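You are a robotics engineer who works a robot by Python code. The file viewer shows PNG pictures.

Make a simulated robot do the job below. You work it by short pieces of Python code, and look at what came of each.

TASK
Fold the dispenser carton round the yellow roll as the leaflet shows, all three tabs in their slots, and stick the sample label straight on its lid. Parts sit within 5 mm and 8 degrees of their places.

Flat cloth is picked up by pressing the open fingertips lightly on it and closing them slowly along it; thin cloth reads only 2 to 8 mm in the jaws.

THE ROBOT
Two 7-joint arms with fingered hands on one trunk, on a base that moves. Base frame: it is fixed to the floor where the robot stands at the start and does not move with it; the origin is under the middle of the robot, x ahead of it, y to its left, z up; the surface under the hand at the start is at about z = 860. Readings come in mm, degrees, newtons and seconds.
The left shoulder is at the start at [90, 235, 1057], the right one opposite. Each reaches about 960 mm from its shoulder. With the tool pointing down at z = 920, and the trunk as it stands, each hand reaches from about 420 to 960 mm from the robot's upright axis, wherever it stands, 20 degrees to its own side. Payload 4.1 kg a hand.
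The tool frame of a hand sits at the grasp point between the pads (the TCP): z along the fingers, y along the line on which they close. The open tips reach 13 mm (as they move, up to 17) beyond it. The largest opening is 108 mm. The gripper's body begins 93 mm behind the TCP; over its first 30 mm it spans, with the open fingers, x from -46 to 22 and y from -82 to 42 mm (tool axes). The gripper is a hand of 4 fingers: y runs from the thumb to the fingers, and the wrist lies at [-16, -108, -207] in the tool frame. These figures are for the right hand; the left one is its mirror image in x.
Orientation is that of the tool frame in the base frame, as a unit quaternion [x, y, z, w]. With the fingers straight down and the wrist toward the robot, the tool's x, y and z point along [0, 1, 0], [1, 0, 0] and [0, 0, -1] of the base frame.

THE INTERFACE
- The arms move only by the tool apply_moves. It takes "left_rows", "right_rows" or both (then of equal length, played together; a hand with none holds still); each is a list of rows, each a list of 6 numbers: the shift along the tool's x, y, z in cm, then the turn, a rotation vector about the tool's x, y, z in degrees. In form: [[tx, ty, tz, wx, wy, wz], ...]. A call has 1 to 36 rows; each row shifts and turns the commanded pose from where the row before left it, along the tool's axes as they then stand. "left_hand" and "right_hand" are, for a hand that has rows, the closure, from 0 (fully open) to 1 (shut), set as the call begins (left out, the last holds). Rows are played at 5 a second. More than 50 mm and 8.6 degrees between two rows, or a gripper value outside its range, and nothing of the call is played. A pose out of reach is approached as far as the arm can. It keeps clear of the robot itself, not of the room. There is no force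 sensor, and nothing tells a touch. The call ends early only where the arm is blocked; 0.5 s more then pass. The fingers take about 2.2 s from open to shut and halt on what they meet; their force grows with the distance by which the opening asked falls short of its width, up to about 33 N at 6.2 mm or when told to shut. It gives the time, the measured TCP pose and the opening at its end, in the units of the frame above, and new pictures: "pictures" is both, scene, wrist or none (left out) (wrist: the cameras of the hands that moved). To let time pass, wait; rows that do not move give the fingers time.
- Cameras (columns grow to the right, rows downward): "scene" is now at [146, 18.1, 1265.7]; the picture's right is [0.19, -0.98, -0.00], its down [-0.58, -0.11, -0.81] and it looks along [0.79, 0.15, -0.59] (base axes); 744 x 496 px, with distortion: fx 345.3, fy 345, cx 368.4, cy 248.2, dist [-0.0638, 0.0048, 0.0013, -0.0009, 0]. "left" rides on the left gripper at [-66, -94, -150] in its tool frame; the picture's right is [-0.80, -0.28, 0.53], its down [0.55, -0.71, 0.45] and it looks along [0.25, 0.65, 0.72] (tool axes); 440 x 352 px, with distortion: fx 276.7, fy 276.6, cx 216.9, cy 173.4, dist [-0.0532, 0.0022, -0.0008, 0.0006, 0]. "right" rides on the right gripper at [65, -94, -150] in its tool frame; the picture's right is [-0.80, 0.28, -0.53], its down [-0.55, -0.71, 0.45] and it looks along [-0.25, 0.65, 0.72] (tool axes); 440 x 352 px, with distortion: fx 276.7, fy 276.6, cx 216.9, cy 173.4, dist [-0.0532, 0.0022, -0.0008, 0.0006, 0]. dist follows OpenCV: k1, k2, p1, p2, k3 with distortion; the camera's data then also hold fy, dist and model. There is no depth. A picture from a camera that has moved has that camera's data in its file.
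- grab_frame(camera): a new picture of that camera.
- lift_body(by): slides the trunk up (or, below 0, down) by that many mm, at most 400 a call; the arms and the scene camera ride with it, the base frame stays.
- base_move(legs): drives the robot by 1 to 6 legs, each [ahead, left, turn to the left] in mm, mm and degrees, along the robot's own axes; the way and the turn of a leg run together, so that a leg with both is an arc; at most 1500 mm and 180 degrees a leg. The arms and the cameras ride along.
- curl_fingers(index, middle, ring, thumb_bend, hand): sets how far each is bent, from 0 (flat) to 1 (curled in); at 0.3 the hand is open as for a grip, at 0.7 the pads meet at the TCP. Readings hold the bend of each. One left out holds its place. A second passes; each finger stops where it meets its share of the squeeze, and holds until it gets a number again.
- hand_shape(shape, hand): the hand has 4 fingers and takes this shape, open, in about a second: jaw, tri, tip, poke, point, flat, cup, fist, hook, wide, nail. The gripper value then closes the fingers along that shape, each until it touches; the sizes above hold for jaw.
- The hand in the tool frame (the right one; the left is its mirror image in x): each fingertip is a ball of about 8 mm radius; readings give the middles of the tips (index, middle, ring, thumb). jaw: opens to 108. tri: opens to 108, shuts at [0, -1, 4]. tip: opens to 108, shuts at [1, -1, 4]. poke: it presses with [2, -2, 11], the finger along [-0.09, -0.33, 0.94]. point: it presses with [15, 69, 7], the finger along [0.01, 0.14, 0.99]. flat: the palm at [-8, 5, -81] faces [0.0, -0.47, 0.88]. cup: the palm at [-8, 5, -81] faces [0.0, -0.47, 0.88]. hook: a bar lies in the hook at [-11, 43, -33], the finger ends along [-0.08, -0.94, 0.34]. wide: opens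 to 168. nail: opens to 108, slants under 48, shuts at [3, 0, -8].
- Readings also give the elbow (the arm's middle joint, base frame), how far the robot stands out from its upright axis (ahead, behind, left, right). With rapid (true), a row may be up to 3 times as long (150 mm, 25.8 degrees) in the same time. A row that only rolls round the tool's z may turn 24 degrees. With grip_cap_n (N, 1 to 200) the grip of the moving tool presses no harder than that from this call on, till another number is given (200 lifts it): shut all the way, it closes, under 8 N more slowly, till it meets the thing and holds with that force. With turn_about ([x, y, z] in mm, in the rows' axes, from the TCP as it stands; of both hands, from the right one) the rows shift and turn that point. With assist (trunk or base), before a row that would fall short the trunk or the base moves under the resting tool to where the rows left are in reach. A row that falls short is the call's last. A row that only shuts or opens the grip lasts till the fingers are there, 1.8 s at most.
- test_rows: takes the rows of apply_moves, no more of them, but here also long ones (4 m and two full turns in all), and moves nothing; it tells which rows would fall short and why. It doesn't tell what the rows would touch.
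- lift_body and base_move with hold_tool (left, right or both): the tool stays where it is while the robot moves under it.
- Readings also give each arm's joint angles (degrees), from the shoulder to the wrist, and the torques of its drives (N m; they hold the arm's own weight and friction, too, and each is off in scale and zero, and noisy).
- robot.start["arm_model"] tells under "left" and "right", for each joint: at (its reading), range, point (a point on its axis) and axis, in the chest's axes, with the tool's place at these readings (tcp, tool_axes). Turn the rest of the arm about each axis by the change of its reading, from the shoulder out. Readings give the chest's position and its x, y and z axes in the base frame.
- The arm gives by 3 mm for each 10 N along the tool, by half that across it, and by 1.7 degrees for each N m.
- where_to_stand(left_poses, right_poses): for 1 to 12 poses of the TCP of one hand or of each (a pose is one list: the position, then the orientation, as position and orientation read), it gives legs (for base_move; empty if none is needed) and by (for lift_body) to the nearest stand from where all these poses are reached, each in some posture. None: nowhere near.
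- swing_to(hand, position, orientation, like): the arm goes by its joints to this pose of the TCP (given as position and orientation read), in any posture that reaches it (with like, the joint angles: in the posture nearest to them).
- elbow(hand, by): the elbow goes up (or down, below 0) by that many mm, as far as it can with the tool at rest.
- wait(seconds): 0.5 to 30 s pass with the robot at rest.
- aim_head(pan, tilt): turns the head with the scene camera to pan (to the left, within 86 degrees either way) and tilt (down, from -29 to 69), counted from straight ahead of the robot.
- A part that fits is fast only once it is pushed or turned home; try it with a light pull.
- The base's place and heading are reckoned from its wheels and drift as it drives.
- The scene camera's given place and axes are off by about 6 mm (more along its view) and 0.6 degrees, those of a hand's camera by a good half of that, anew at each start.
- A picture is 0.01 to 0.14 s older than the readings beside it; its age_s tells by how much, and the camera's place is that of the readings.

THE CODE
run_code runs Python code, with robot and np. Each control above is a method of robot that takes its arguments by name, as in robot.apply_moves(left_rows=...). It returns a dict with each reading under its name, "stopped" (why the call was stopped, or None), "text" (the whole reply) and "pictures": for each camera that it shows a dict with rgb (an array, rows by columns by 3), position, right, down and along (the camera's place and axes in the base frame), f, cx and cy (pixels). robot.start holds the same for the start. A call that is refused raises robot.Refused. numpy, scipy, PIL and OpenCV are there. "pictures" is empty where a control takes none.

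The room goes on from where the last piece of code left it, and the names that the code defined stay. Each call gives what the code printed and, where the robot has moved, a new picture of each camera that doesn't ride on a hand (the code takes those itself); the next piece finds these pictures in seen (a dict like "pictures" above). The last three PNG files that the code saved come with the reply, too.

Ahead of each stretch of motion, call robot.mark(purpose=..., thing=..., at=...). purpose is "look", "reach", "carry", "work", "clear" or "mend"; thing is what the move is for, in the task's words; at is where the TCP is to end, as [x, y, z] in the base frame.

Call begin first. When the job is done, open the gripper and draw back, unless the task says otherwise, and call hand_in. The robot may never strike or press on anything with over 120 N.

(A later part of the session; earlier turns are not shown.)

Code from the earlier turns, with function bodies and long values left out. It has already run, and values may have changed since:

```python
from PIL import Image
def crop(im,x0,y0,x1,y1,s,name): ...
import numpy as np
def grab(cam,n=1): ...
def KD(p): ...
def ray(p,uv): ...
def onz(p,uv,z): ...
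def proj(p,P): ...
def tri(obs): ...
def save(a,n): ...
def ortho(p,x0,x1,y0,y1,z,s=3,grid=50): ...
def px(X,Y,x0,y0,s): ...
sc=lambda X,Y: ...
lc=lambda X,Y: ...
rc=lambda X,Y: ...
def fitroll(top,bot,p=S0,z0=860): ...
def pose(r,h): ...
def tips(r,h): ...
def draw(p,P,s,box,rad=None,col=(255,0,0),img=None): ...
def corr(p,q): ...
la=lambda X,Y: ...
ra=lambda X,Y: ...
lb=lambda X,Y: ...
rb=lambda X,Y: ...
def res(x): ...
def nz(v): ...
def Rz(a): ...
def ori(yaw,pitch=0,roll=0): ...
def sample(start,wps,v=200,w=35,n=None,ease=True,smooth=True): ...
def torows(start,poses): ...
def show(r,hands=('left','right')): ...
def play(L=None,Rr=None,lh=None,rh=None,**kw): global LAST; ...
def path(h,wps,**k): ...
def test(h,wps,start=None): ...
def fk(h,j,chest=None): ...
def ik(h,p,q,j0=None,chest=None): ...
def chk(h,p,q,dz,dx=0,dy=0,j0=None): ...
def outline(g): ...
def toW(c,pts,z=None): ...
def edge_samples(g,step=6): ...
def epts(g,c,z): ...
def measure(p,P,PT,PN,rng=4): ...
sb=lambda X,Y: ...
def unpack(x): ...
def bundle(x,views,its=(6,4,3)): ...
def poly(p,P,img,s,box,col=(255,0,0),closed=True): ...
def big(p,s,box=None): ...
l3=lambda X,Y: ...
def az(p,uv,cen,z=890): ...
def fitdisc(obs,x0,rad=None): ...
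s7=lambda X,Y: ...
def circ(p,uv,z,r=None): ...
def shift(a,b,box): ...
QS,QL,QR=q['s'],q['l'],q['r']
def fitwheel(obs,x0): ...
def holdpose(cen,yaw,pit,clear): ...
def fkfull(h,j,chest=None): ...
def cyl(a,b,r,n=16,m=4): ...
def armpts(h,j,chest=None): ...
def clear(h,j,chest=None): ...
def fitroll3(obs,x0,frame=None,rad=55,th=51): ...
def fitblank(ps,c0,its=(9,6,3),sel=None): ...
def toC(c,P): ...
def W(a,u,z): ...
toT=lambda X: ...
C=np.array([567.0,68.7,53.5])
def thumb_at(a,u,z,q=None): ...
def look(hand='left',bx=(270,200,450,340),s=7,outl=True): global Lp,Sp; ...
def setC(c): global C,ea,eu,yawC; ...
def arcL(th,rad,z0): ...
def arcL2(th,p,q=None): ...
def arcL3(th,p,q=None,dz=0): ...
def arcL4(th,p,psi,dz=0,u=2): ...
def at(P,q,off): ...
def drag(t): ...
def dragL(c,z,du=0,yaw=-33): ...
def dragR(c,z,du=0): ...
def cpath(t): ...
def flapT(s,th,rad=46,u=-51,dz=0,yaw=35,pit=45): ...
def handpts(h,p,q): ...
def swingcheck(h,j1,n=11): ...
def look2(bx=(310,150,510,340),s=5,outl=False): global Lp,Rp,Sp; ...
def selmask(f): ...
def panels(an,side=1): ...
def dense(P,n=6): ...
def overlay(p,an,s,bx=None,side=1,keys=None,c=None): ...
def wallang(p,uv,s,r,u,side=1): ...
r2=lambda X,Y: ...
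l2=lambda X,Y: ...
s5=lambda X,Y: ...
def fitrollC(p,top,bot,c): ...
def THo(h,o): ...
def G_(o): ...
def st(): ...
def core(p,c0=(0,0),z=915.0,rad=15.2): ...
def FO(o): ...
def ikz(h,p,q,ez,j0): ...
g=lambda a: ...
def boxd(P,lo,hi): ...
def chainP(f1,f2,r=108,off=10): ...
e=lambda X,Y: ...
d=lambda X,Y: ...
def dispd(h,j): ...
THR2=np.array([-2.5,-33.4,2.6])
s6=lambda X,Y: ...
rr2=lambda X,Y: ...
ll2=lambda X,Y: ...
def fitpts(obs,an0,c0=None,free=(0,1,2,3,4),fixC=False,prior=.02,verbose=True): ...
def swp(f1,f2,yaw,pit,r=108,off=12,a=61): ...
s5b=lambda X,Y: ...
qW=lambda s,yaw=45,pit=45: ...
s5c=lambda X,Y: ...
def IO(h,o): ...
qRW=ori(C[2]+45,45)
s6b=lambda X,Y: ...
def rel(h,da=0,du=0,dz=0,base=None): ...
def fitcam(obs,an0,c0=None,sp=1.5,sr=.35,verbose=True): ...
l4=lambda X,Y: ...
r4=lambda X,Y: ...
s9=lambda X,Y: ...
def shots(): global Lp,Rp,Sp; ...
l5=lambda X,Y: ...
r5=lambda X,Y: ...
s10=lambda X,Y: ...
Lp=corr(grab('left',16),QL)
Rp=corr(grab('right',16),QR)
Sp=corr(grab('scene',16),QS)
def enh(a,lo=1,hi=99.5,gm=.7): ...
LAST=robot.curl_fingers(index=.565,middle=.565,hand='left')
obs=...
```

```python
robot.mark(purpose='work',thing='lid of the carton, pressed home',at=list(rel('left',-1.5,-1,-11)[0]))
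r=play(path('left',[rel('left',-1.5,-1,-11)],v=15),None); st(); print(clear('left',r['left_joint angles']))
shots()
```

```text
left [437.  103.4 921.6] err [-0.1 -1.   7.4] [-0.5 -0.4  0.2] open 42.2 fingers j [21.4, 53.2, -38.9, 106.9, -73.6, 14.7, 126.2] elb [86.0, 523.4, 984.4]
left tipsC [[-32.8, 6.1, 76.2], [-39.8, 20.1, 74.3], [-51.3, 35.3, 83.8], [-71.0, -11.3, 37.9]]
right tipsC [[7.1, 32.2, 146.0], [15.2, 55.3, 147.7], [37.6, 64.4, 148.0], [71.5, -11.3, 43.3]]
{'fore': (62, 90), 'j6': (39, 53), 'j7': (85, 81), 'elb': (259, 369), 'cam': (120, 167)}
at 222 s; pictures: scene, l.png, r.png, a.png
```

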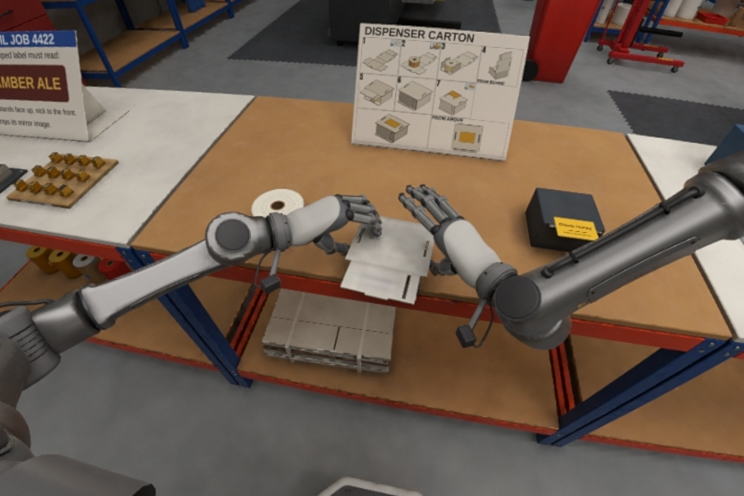

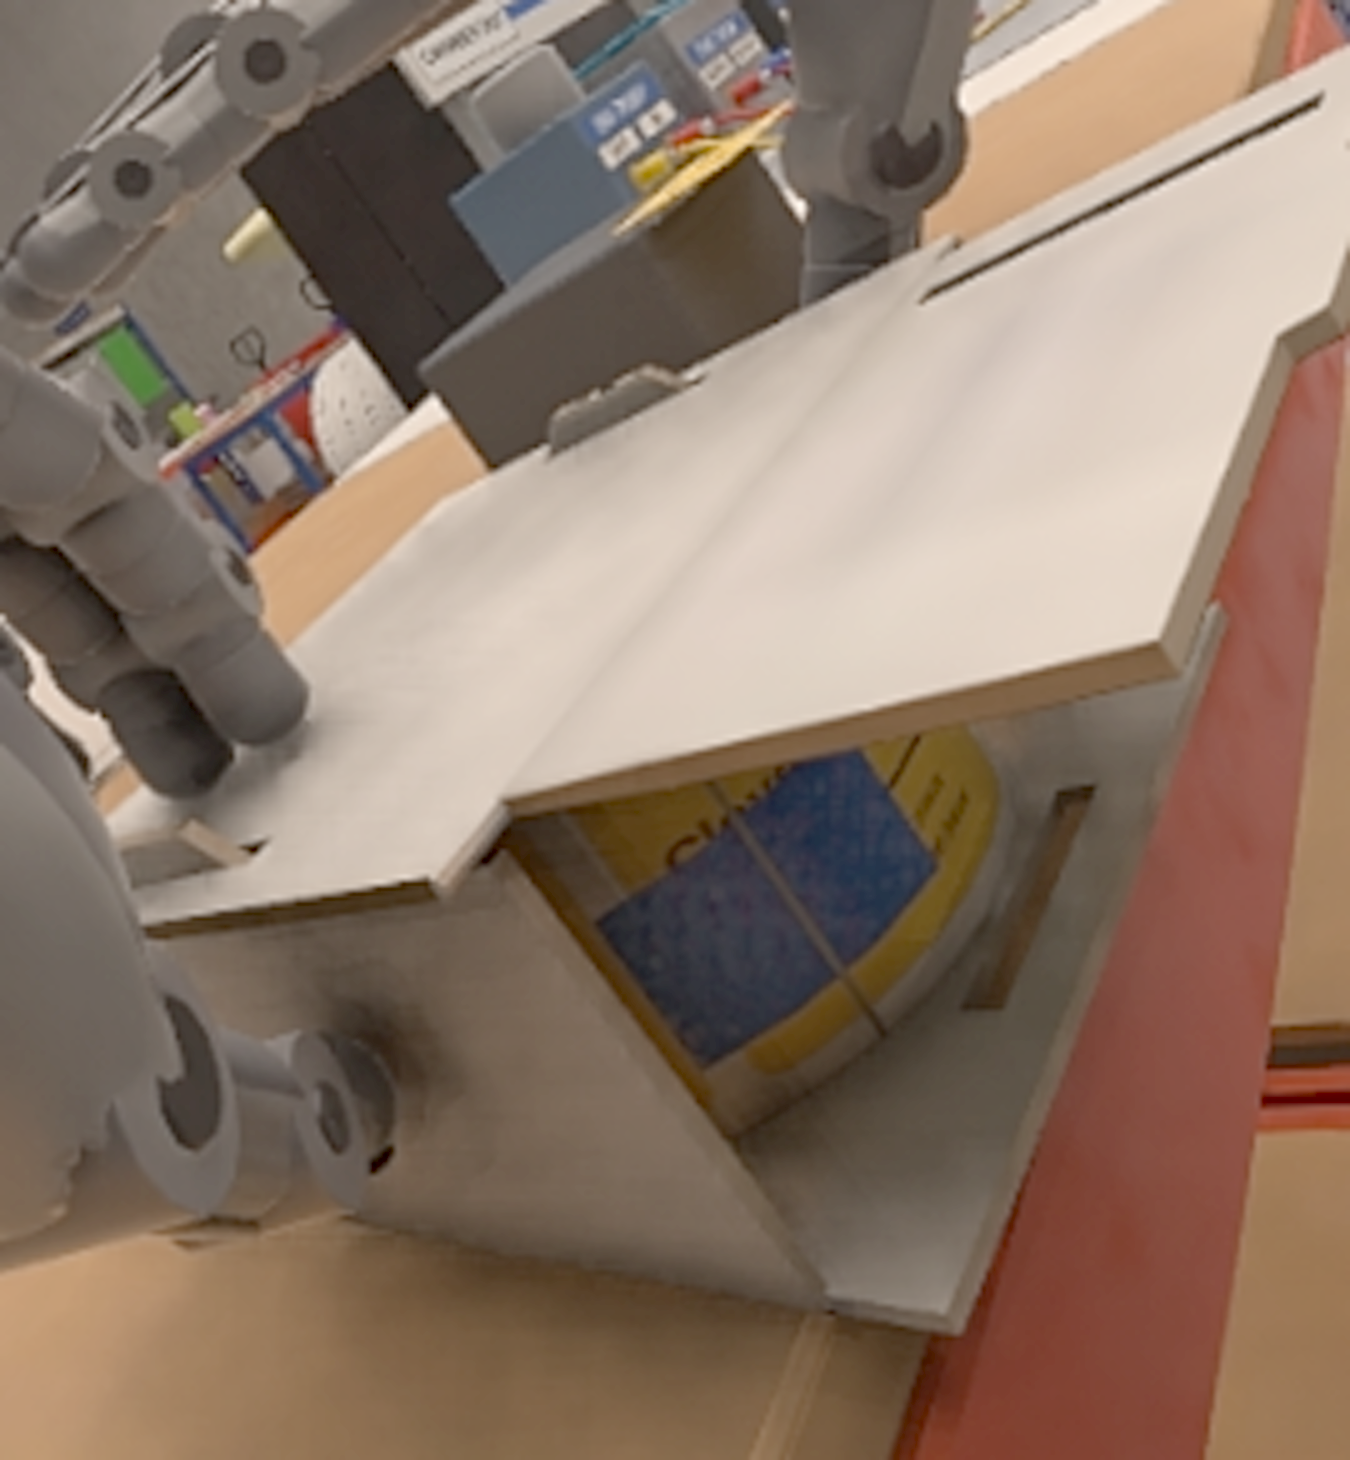

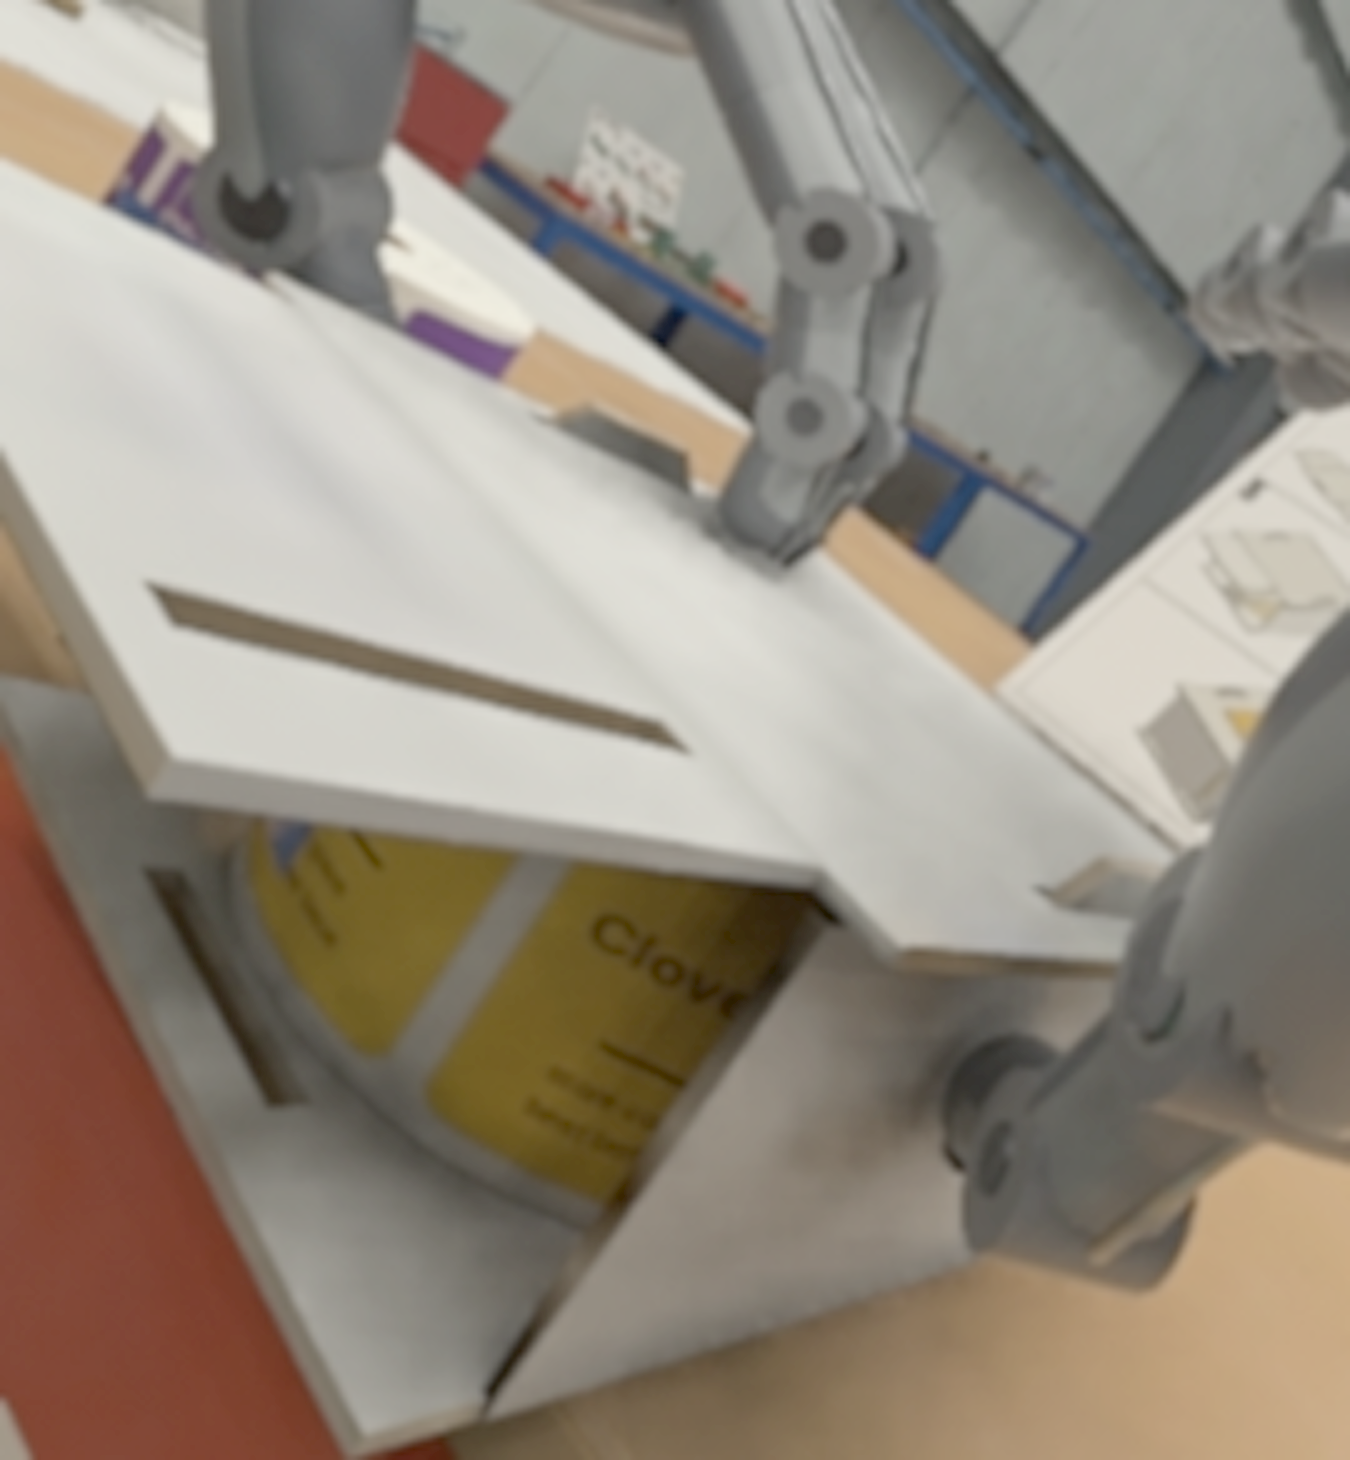

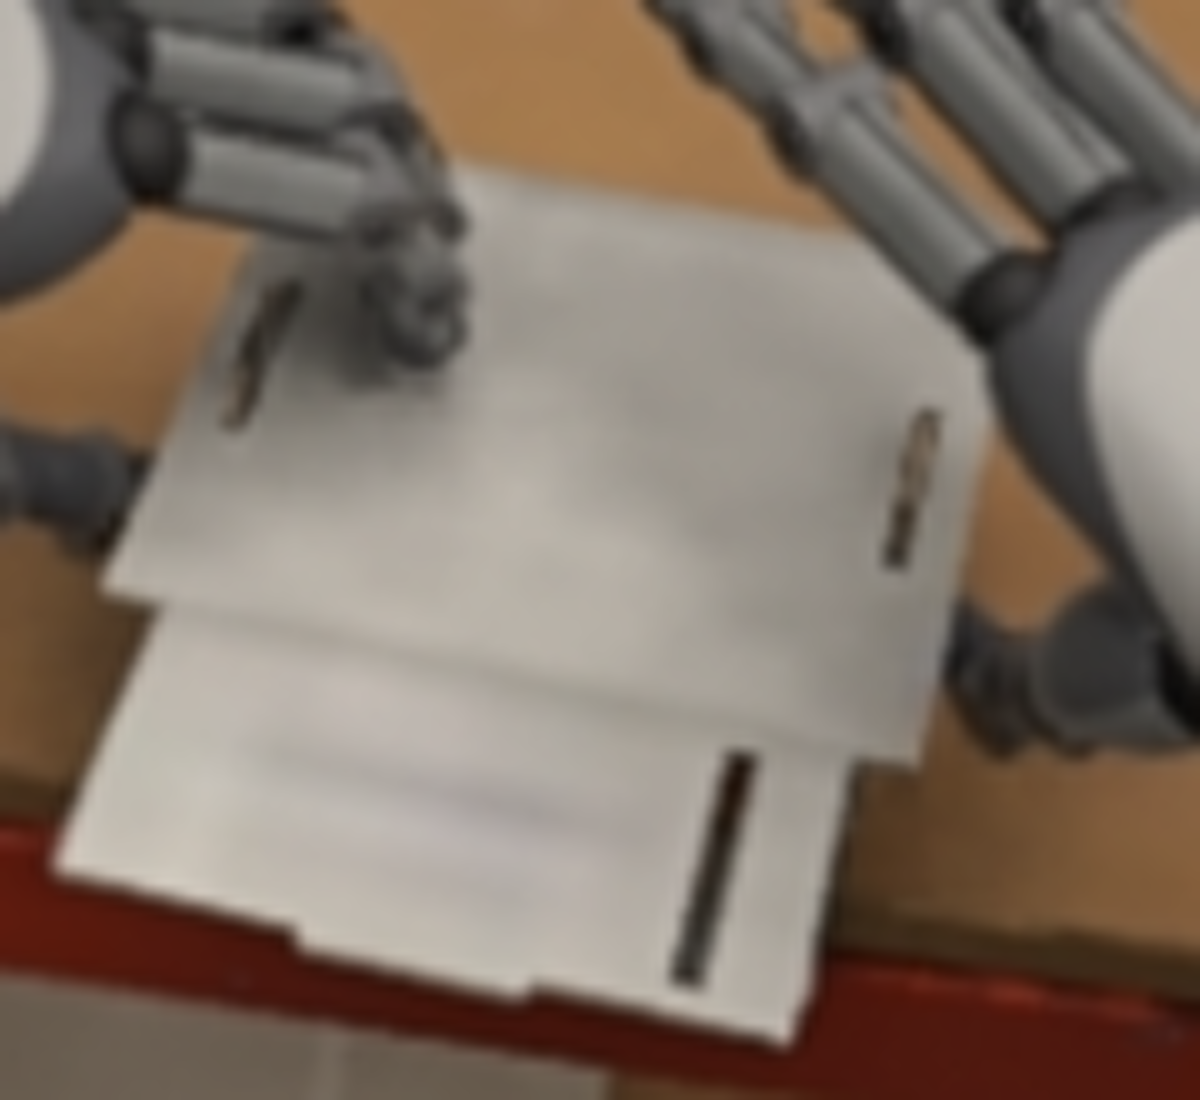

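```python
obs=[(Lp,l5(951,1314),'base',0,1),(Lp,l5(962,1334),'base',0,-1),(Lp,l5(963,1008),'bslot',3,1),(Lp,l5(1004,1008),'bslot',0,1),(Lp,l5(1096,786),'bslot',1,1),(Lp,l5(1058,790),'bslot',2,1),
 (Lp,l5(429,879),'lid',3,-1),(Lp,l5(442,899),'lid',3,1),(Lp,l5(1158,641),'front',7,-1),(Lp,l5(1178,679),'front',7,1),(Lp,l5(950,236),'lid',2,-1),(Lp,l5(447,497),'lid',1,-1),(Lp,l5(180,833),'L',4,-1),
 (Rp,r5(366,1440),'base',1,1),(Rp,r5(147,869),'bslot',0,1),(Rp,r5(183,871),'bslot',3,1),(Rp,r5(309,1105),'bslot',2,1),(Rp,r5(269,1107),'bslot',1,1),(Rp,r5(3,676),'base',0,1),(Rp,r5(830,927),'R',1,-1),
 (Rp,r5(173,757),'front',2,-1),(Rp,r5(149,797),'front',2,1),(Rp,r5(905,950),'lid',2,-1),(Rp,r5(275,272),'lid',3,-1),
 (Sp,s10(99,589),'lid',3,-1),(Sp,s10(918,768),'lid',2,-1),(Sp,s10(50,869),'front',7,-1),(Sp,s10(794,1045),'front',2,-1)]
c,an,cp=fitcam(obs,(89.5,90,89,89,0))
Lp=corr(grab('left',12),QL);Rp=corr(grab('right',12),QR)
save(enh(big(Lp,12,(190,200,300,270))),'l.png'); save(enh(big(Rp,12,(140,210,240,270))),'r.png')
print(LAST['left_joint torques'])
```

```text
C [434.1  49.4  -4.8] an [89.1 90.3 88.8 89.5  0.3] +- [0.46 0.5  0.37 0.46 0.43] res px [0.8 0.4 0.9 0.6 1.1 0.7 0.5 1.7 0.9 0.5 0.8 2.2 0.3 0.5 0.9 0.5 1.3 0.6
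 2.5 0.6 0.5 1.  0.9 1.1 0.3 0.1 0.1 0.4]
[9.87, 11.27, 5.57, 2.55, 0.16, 0.19, -0.2]
at 222 s; pictures: l.png, r.png
```

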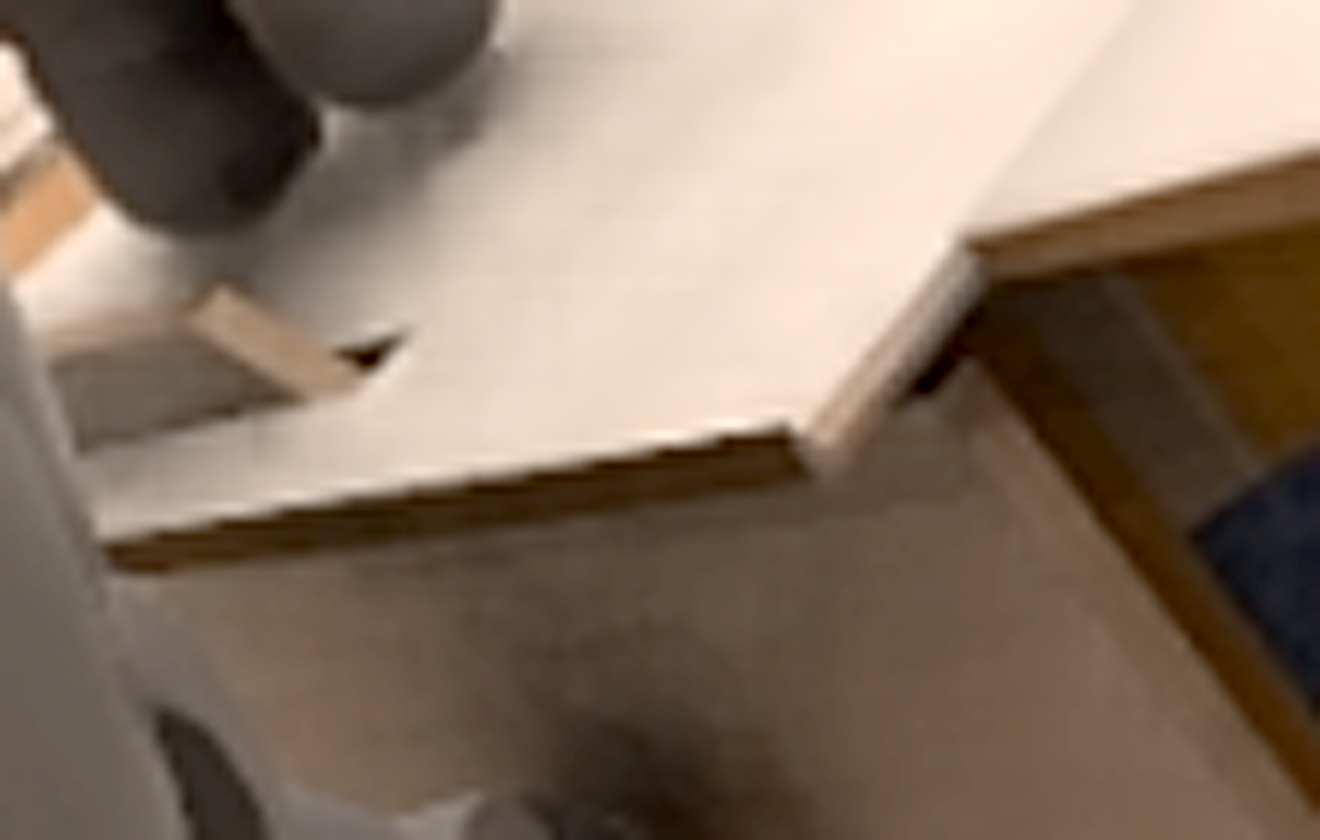

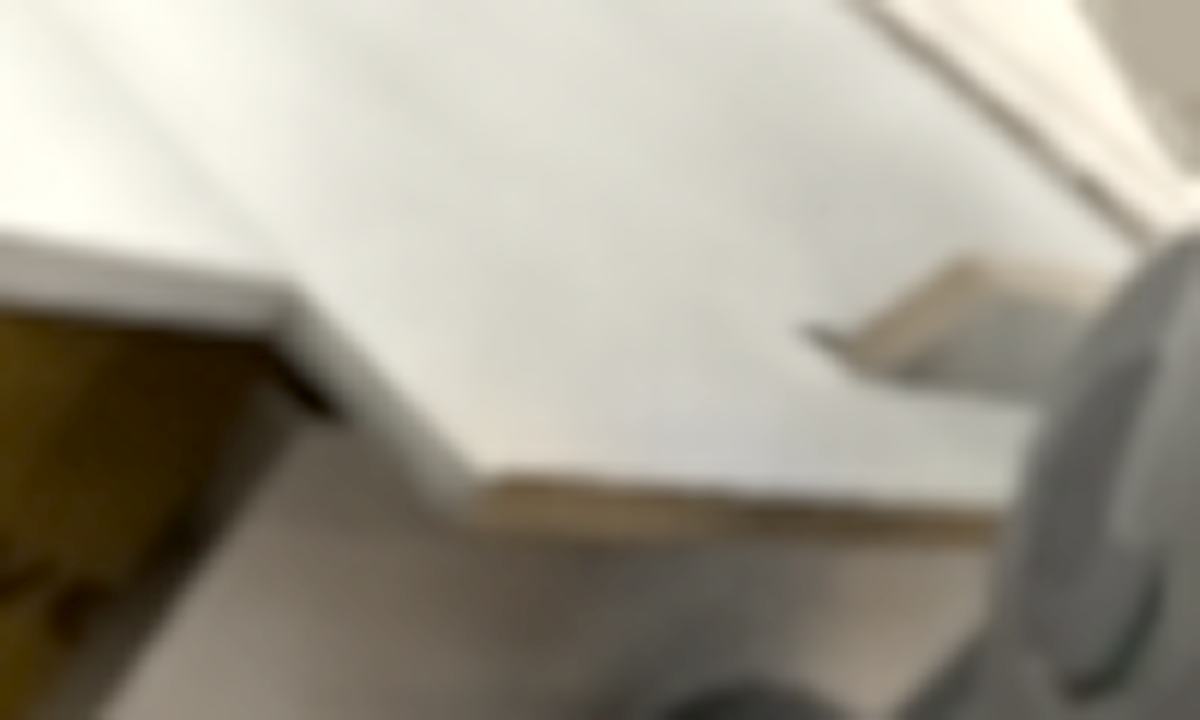

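```python
r=play(path('left',[rel('left',-.5,-5,-3.5)],v=12),None); st(); print(clear('left',r['left_joint angles']))
shots()
```

```text
left [432.6 105.2 918.7] err [ 0.4 -0.1  8. ] [-0.6 -0.4  0.3] open 43.6 fingers j [20.5, 53.4, -38.7, 107.5, -73.4, 14.5, 125.7] elb [83.6, 524.5, 982.2]
left tipsC [[-32.5, 3.4, 72.7], [-40.6, 16.1, 73.4], [-52.9, 30.8, 80.9], [-72.4, -15.8, 35.0]]
right tipsC [[6.5, 32.2, 145.9], [14.6, 55.3, 147.6], [37.0, 64.5, 147.9], [71.7, -11.6, 41.4]]
{'fore': (61, 95), 'j6': (38, 59), 'j7': (82, 82), 'elb': (263, 374), 'cam': (121, 170)}
at 223 s; pictures: scene, l.png, r.png, a.png
```

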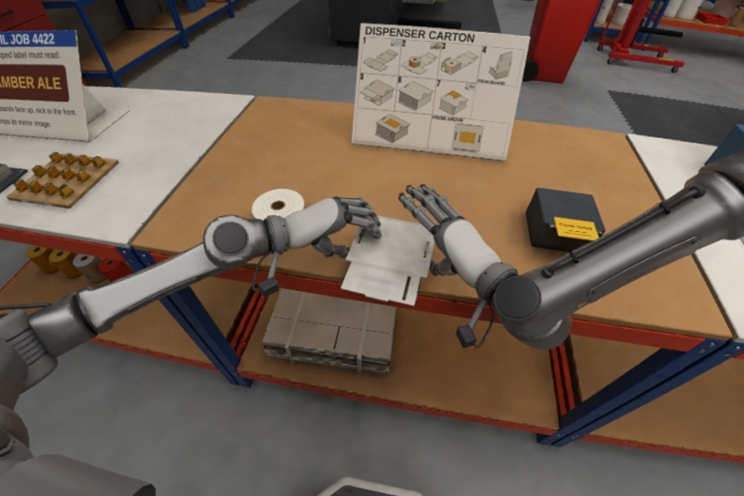

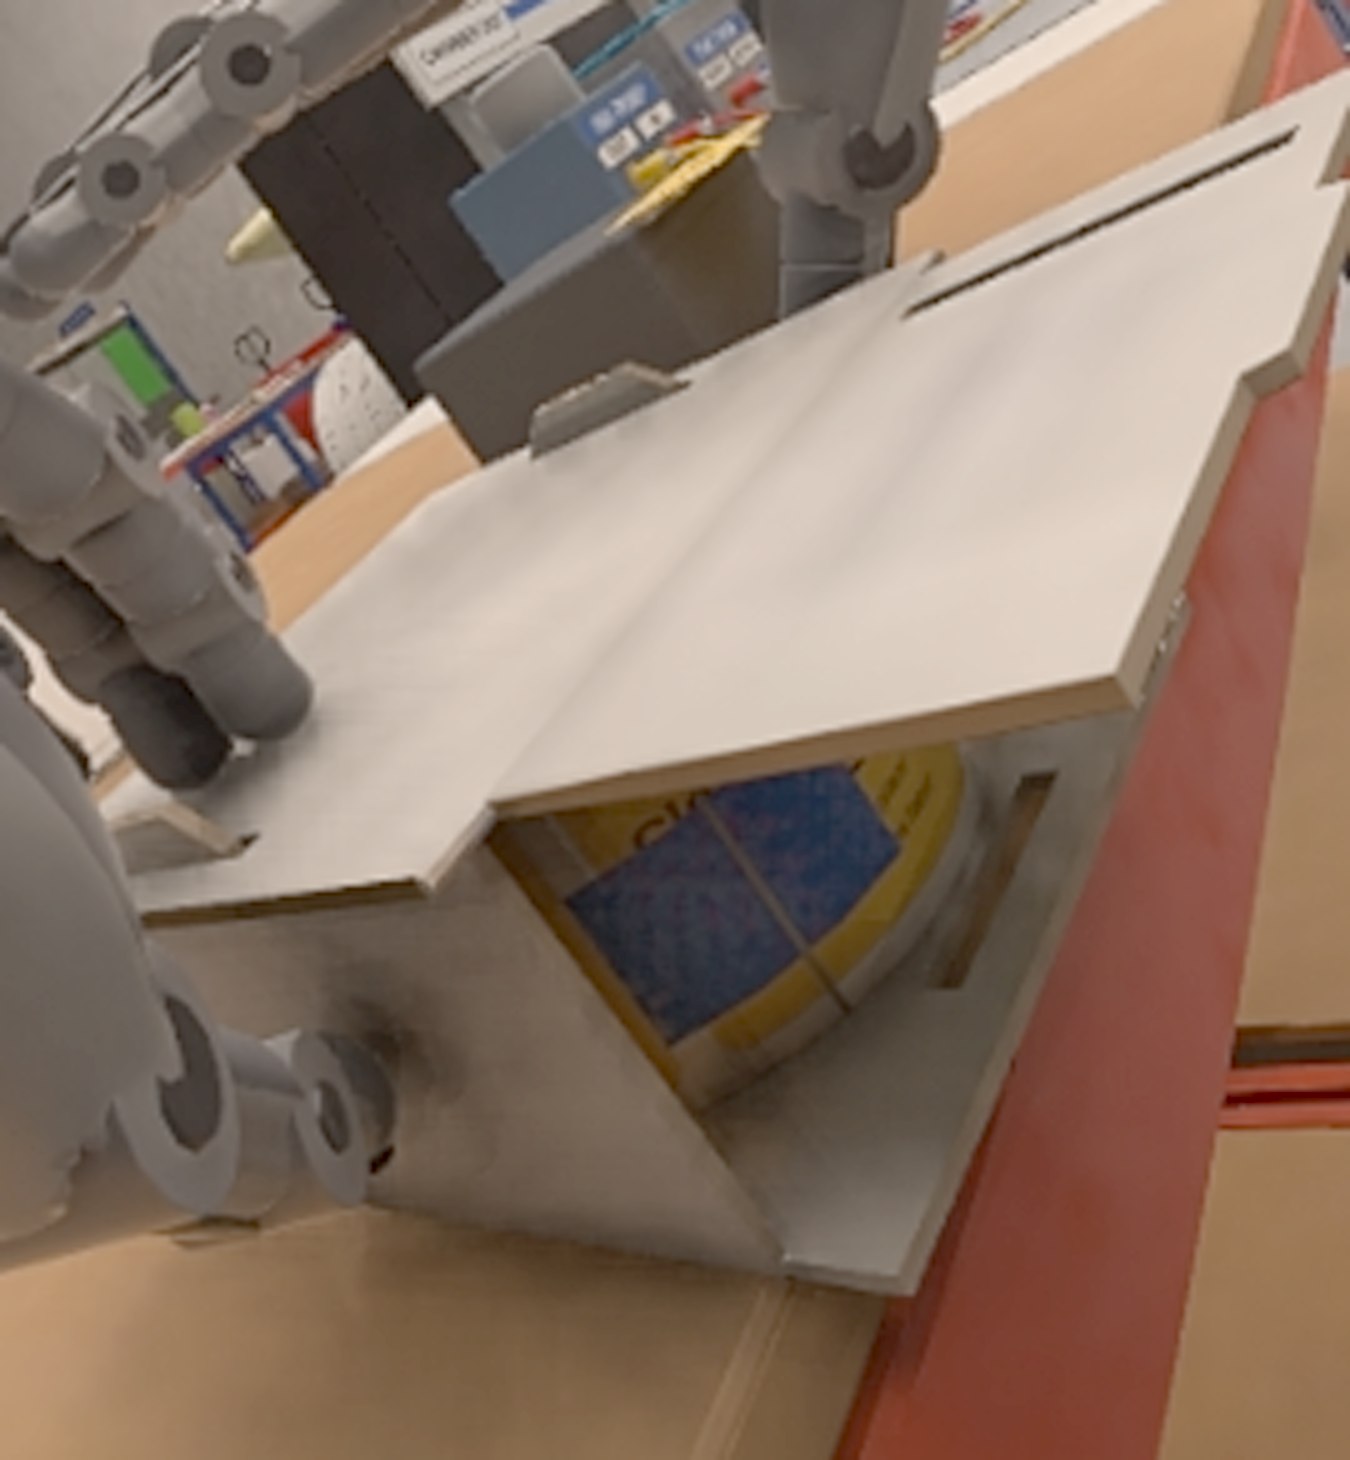

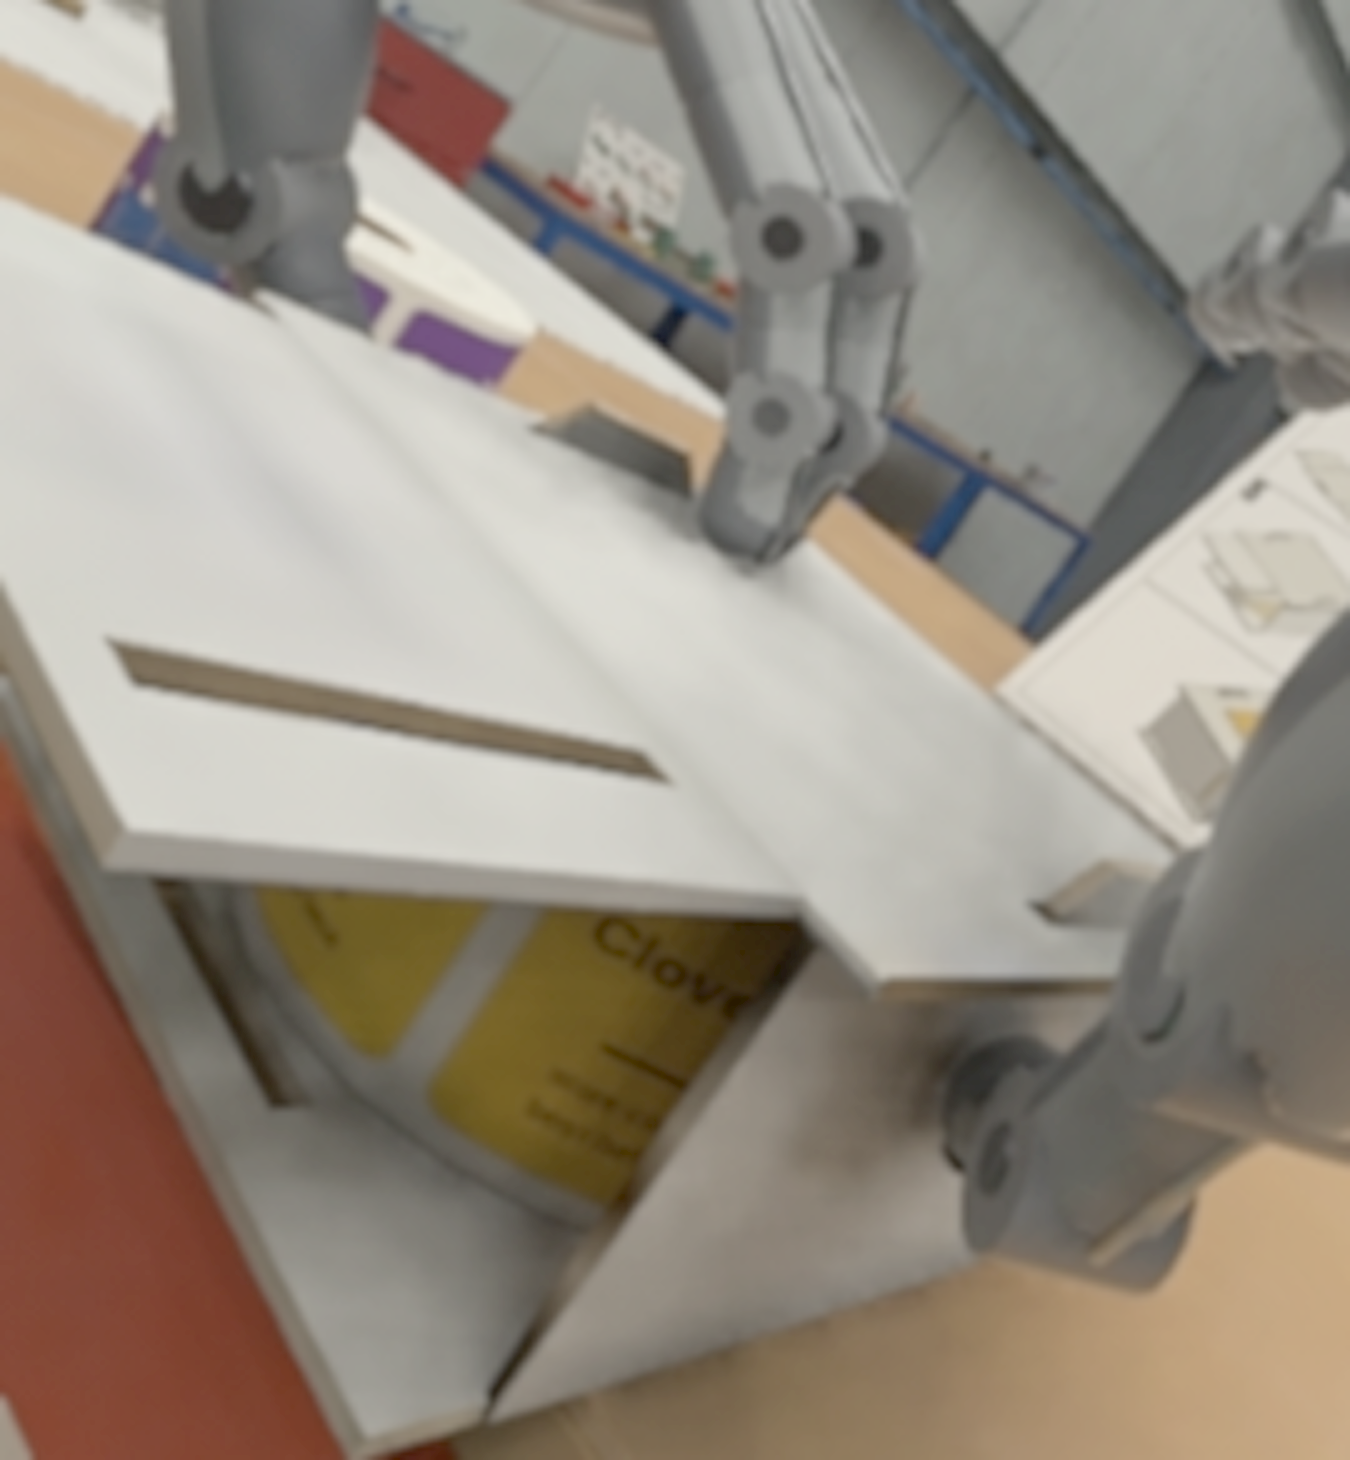

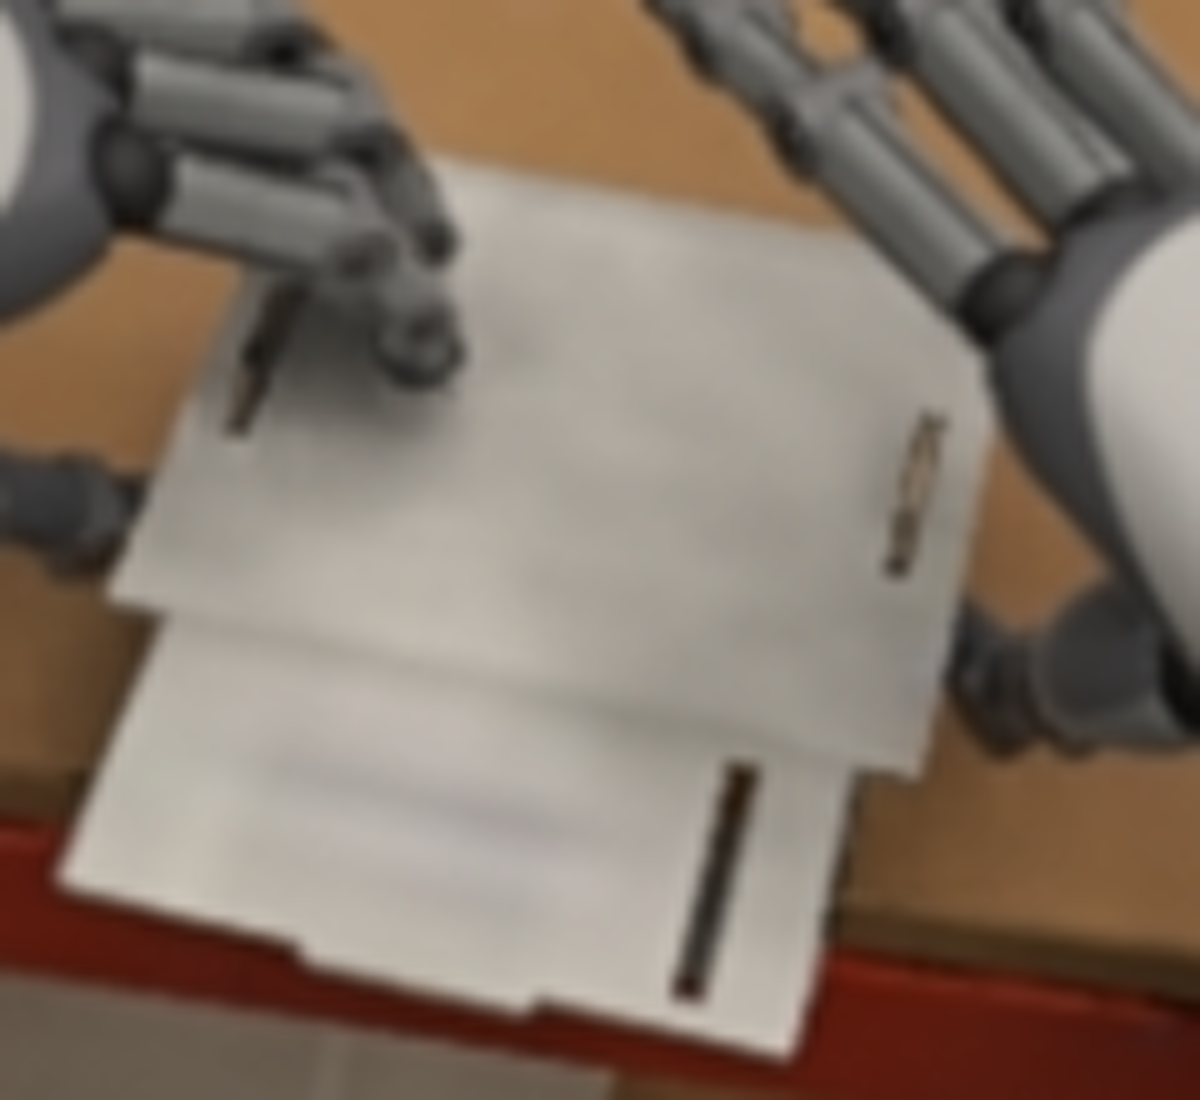

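```python
LpH,RpH=Lp,Rp
im=np.array(Image.open('leaf.png')); print(im.shape)
Sx=grab('scene',16)
save(enh(big(Sx,9,(350,20,535,160)),gm=1),'a.png')
Image.fromarray(im).save('b.png')
```

```text
(1155, 1540, 3)
at 223 s; pictures: a.png, b.png
```

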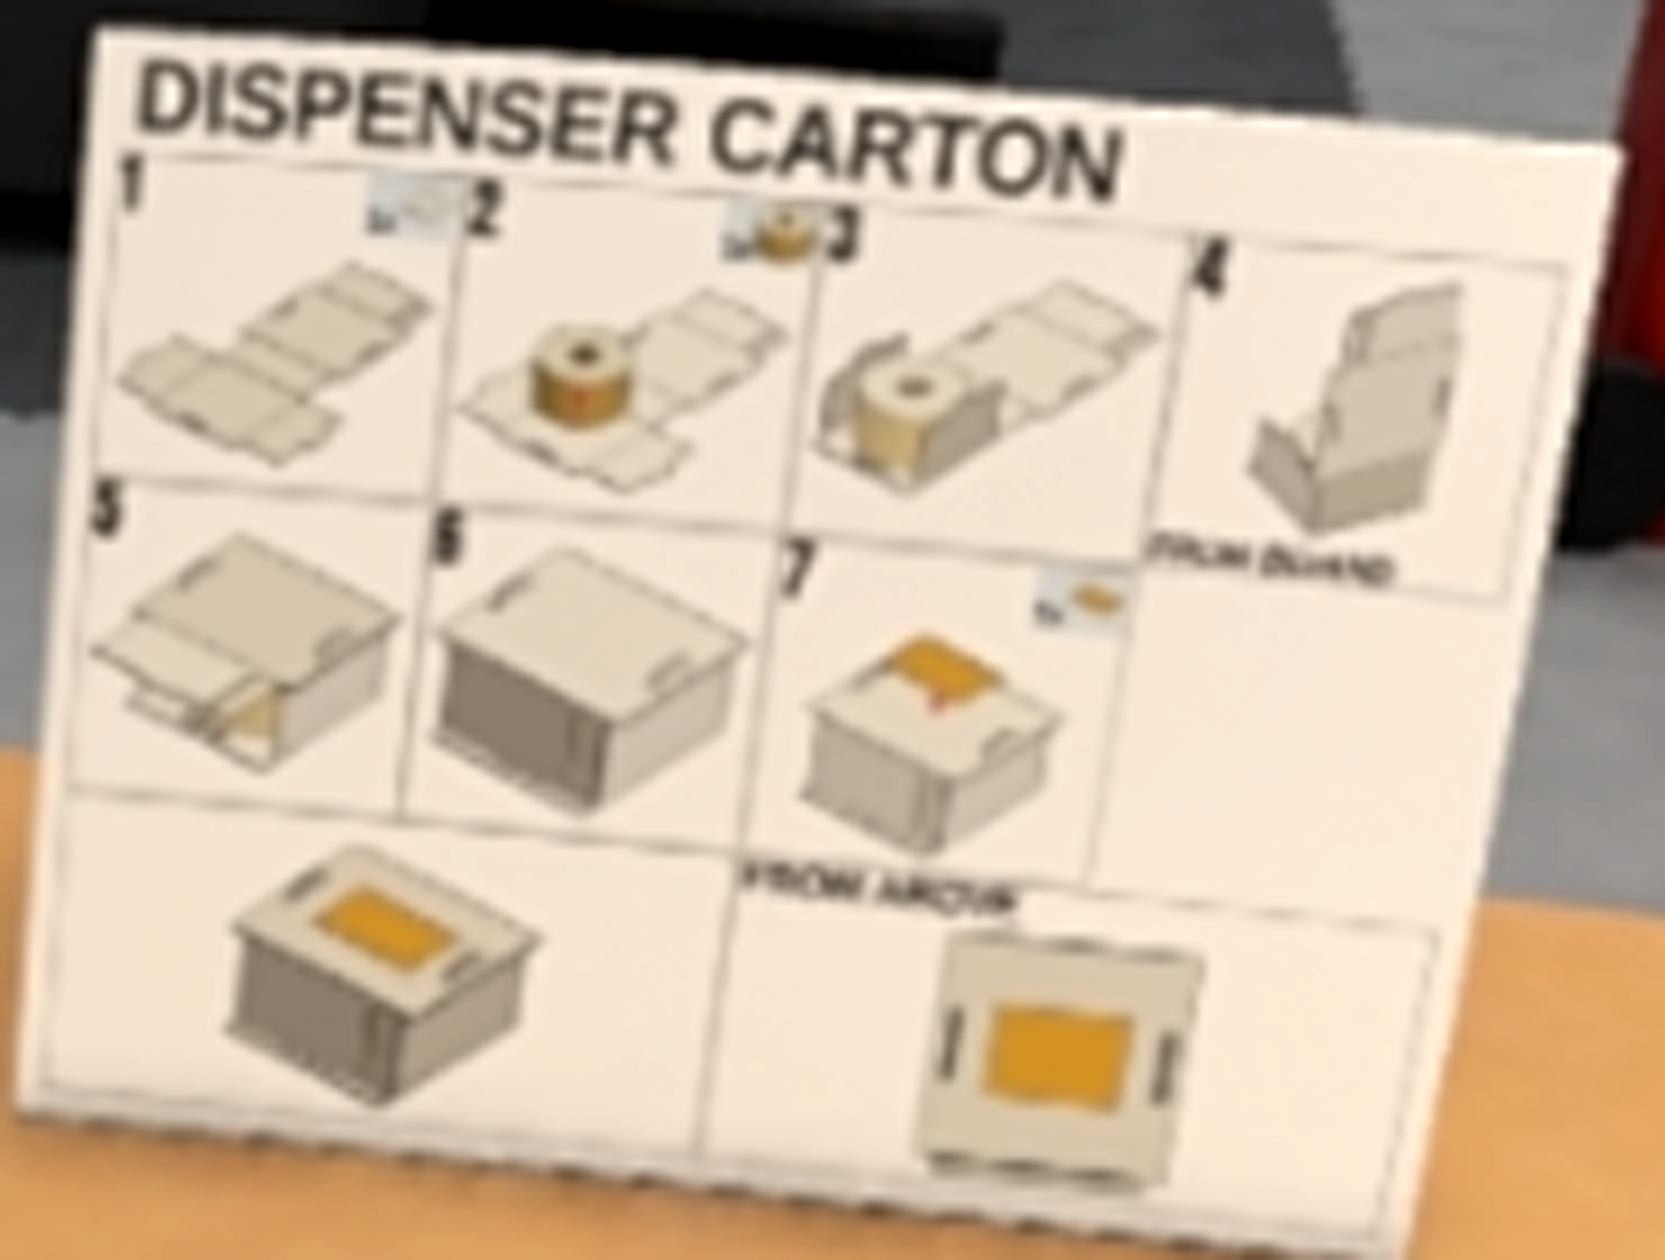

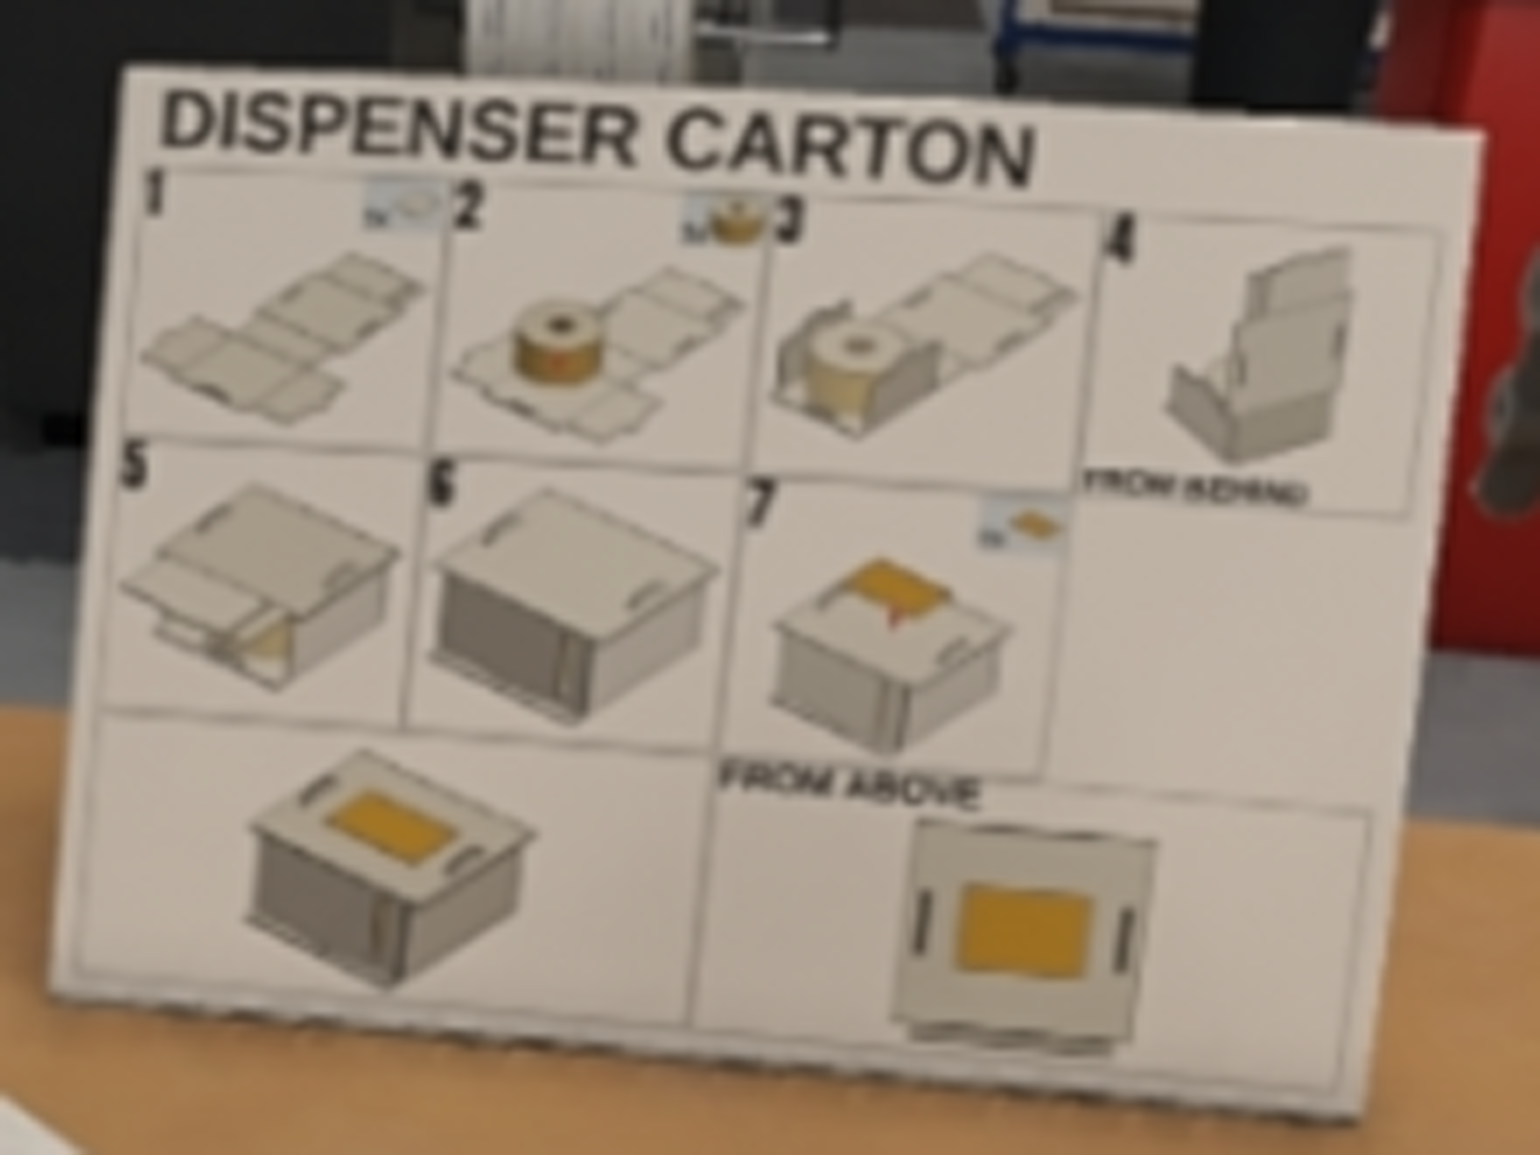

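```python
setC([434.3,49.8,-4.8])
qFF=ori(C[2]+12,45)
def ff(ph,rad=45,a=15,off=9.5):
    t=np.radians(ph); return at(W(a,-62.5-rad*np.cos(t)-off*np.sin(t),62.5-rad*np.sin(t)+off*np.cos(t)),qFF,THR2)
wr0=[at(W(90,-24,44),qRW,THR2),at(W(96,-72,62),ori(C[2]+38,45),THR2),at(W(70,-102,86),ori(C[2]+26,45),THR2),at(W(18,-106,84),qFF,THR2)]
wr1=[ff(p) for p in (0,15,30,45,60,74)]
test('right',wr0+wr1+[ff(92)])
j=np.array(LAST['right_joint angles'])
for w in wr0+wr1[::2]+[ff(92)]:
    j,e_=ik('right',*w,j); print(j.round(),round(e_,1),{k:v[0] for k,v in clear('right',j).items()},toC(C,w[0]+w[1].apply(LAST['right_fingertips'][0])).round())
```

```text
right hand would fall short: row 3, 4 (row 3: joint 4, 5 at its end (1 is at the shoulder); short by 31.0 mm and 9.0 degrees; another posture of the arm reaches the last pose; with assist the robot looks for a place from which the rows are in reach)
right fingertips at the last pose, as now bent (base frame): [[437.0, 64.0, 980.0], [450.0, 44.0, 982.0], [444.0, 21.0, 982.0], [362.0, 40.0, 876.0]]
[  92.   46. -120.  134.  148.   70.  -53.] 0.0 {'fore': 197, 'j6': 122, 'j7': 94, 'elb': 331, 'cam': 144} [[ 26.  21. 147.]]
[  99.   36. -126.  143.  157.   93.  -49.] 0.0 {'fore': 247, 'j6': 181, 'j7': 143, 'elb': 354, 'cam': 198} [[ 38. -19. 165.]]
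[  83.   32. -104.  143.  163.  108.  -70.] 22.7 {'fore': 253, 'j6': 215, 'j7': 170, 'elb': 252, 'cam': 215} [[ 24. -38. 189.]]
[  55.   22.  -73.  140.  154.  114. -108.] 0.0 {'fore': 178, 'j6': 250, 'j7': 200, 'elb': 108, 'cam': 228} [[-11. -33. 187.]]
[  54.   22.  -75.  139.  153.  113. -107.] 0.0 {'fore': 173, 'j6': 245, 'j7': 193, 'elb': 108, 'cam': 223} [[-14. -35. 175.]]
[  52.   22.  -78.  137.  150.  111. -104.] 0.0 {'fore': 164, 'j6': 233, 'j7': 180, 'elb': 112, 'cam': 210} [[-14. -33. 151.]]
[  51.   23.  -79.  133.  150.  108. -102.] 0.0 {'fore': 156, 'j6': 214, 'j7': 159, 'elb': 114, 'cam': 190} [[-14. -20. 131.]]
[  52.   25.  -78.  130.  151.  103. -100.] 0.0 {'fore': 148, 'j6': 188, 'j7': 134, 'elb': 116, 'cam': 165} [[-14.   2. 120.]]
at 223 s; pictures: scene
```

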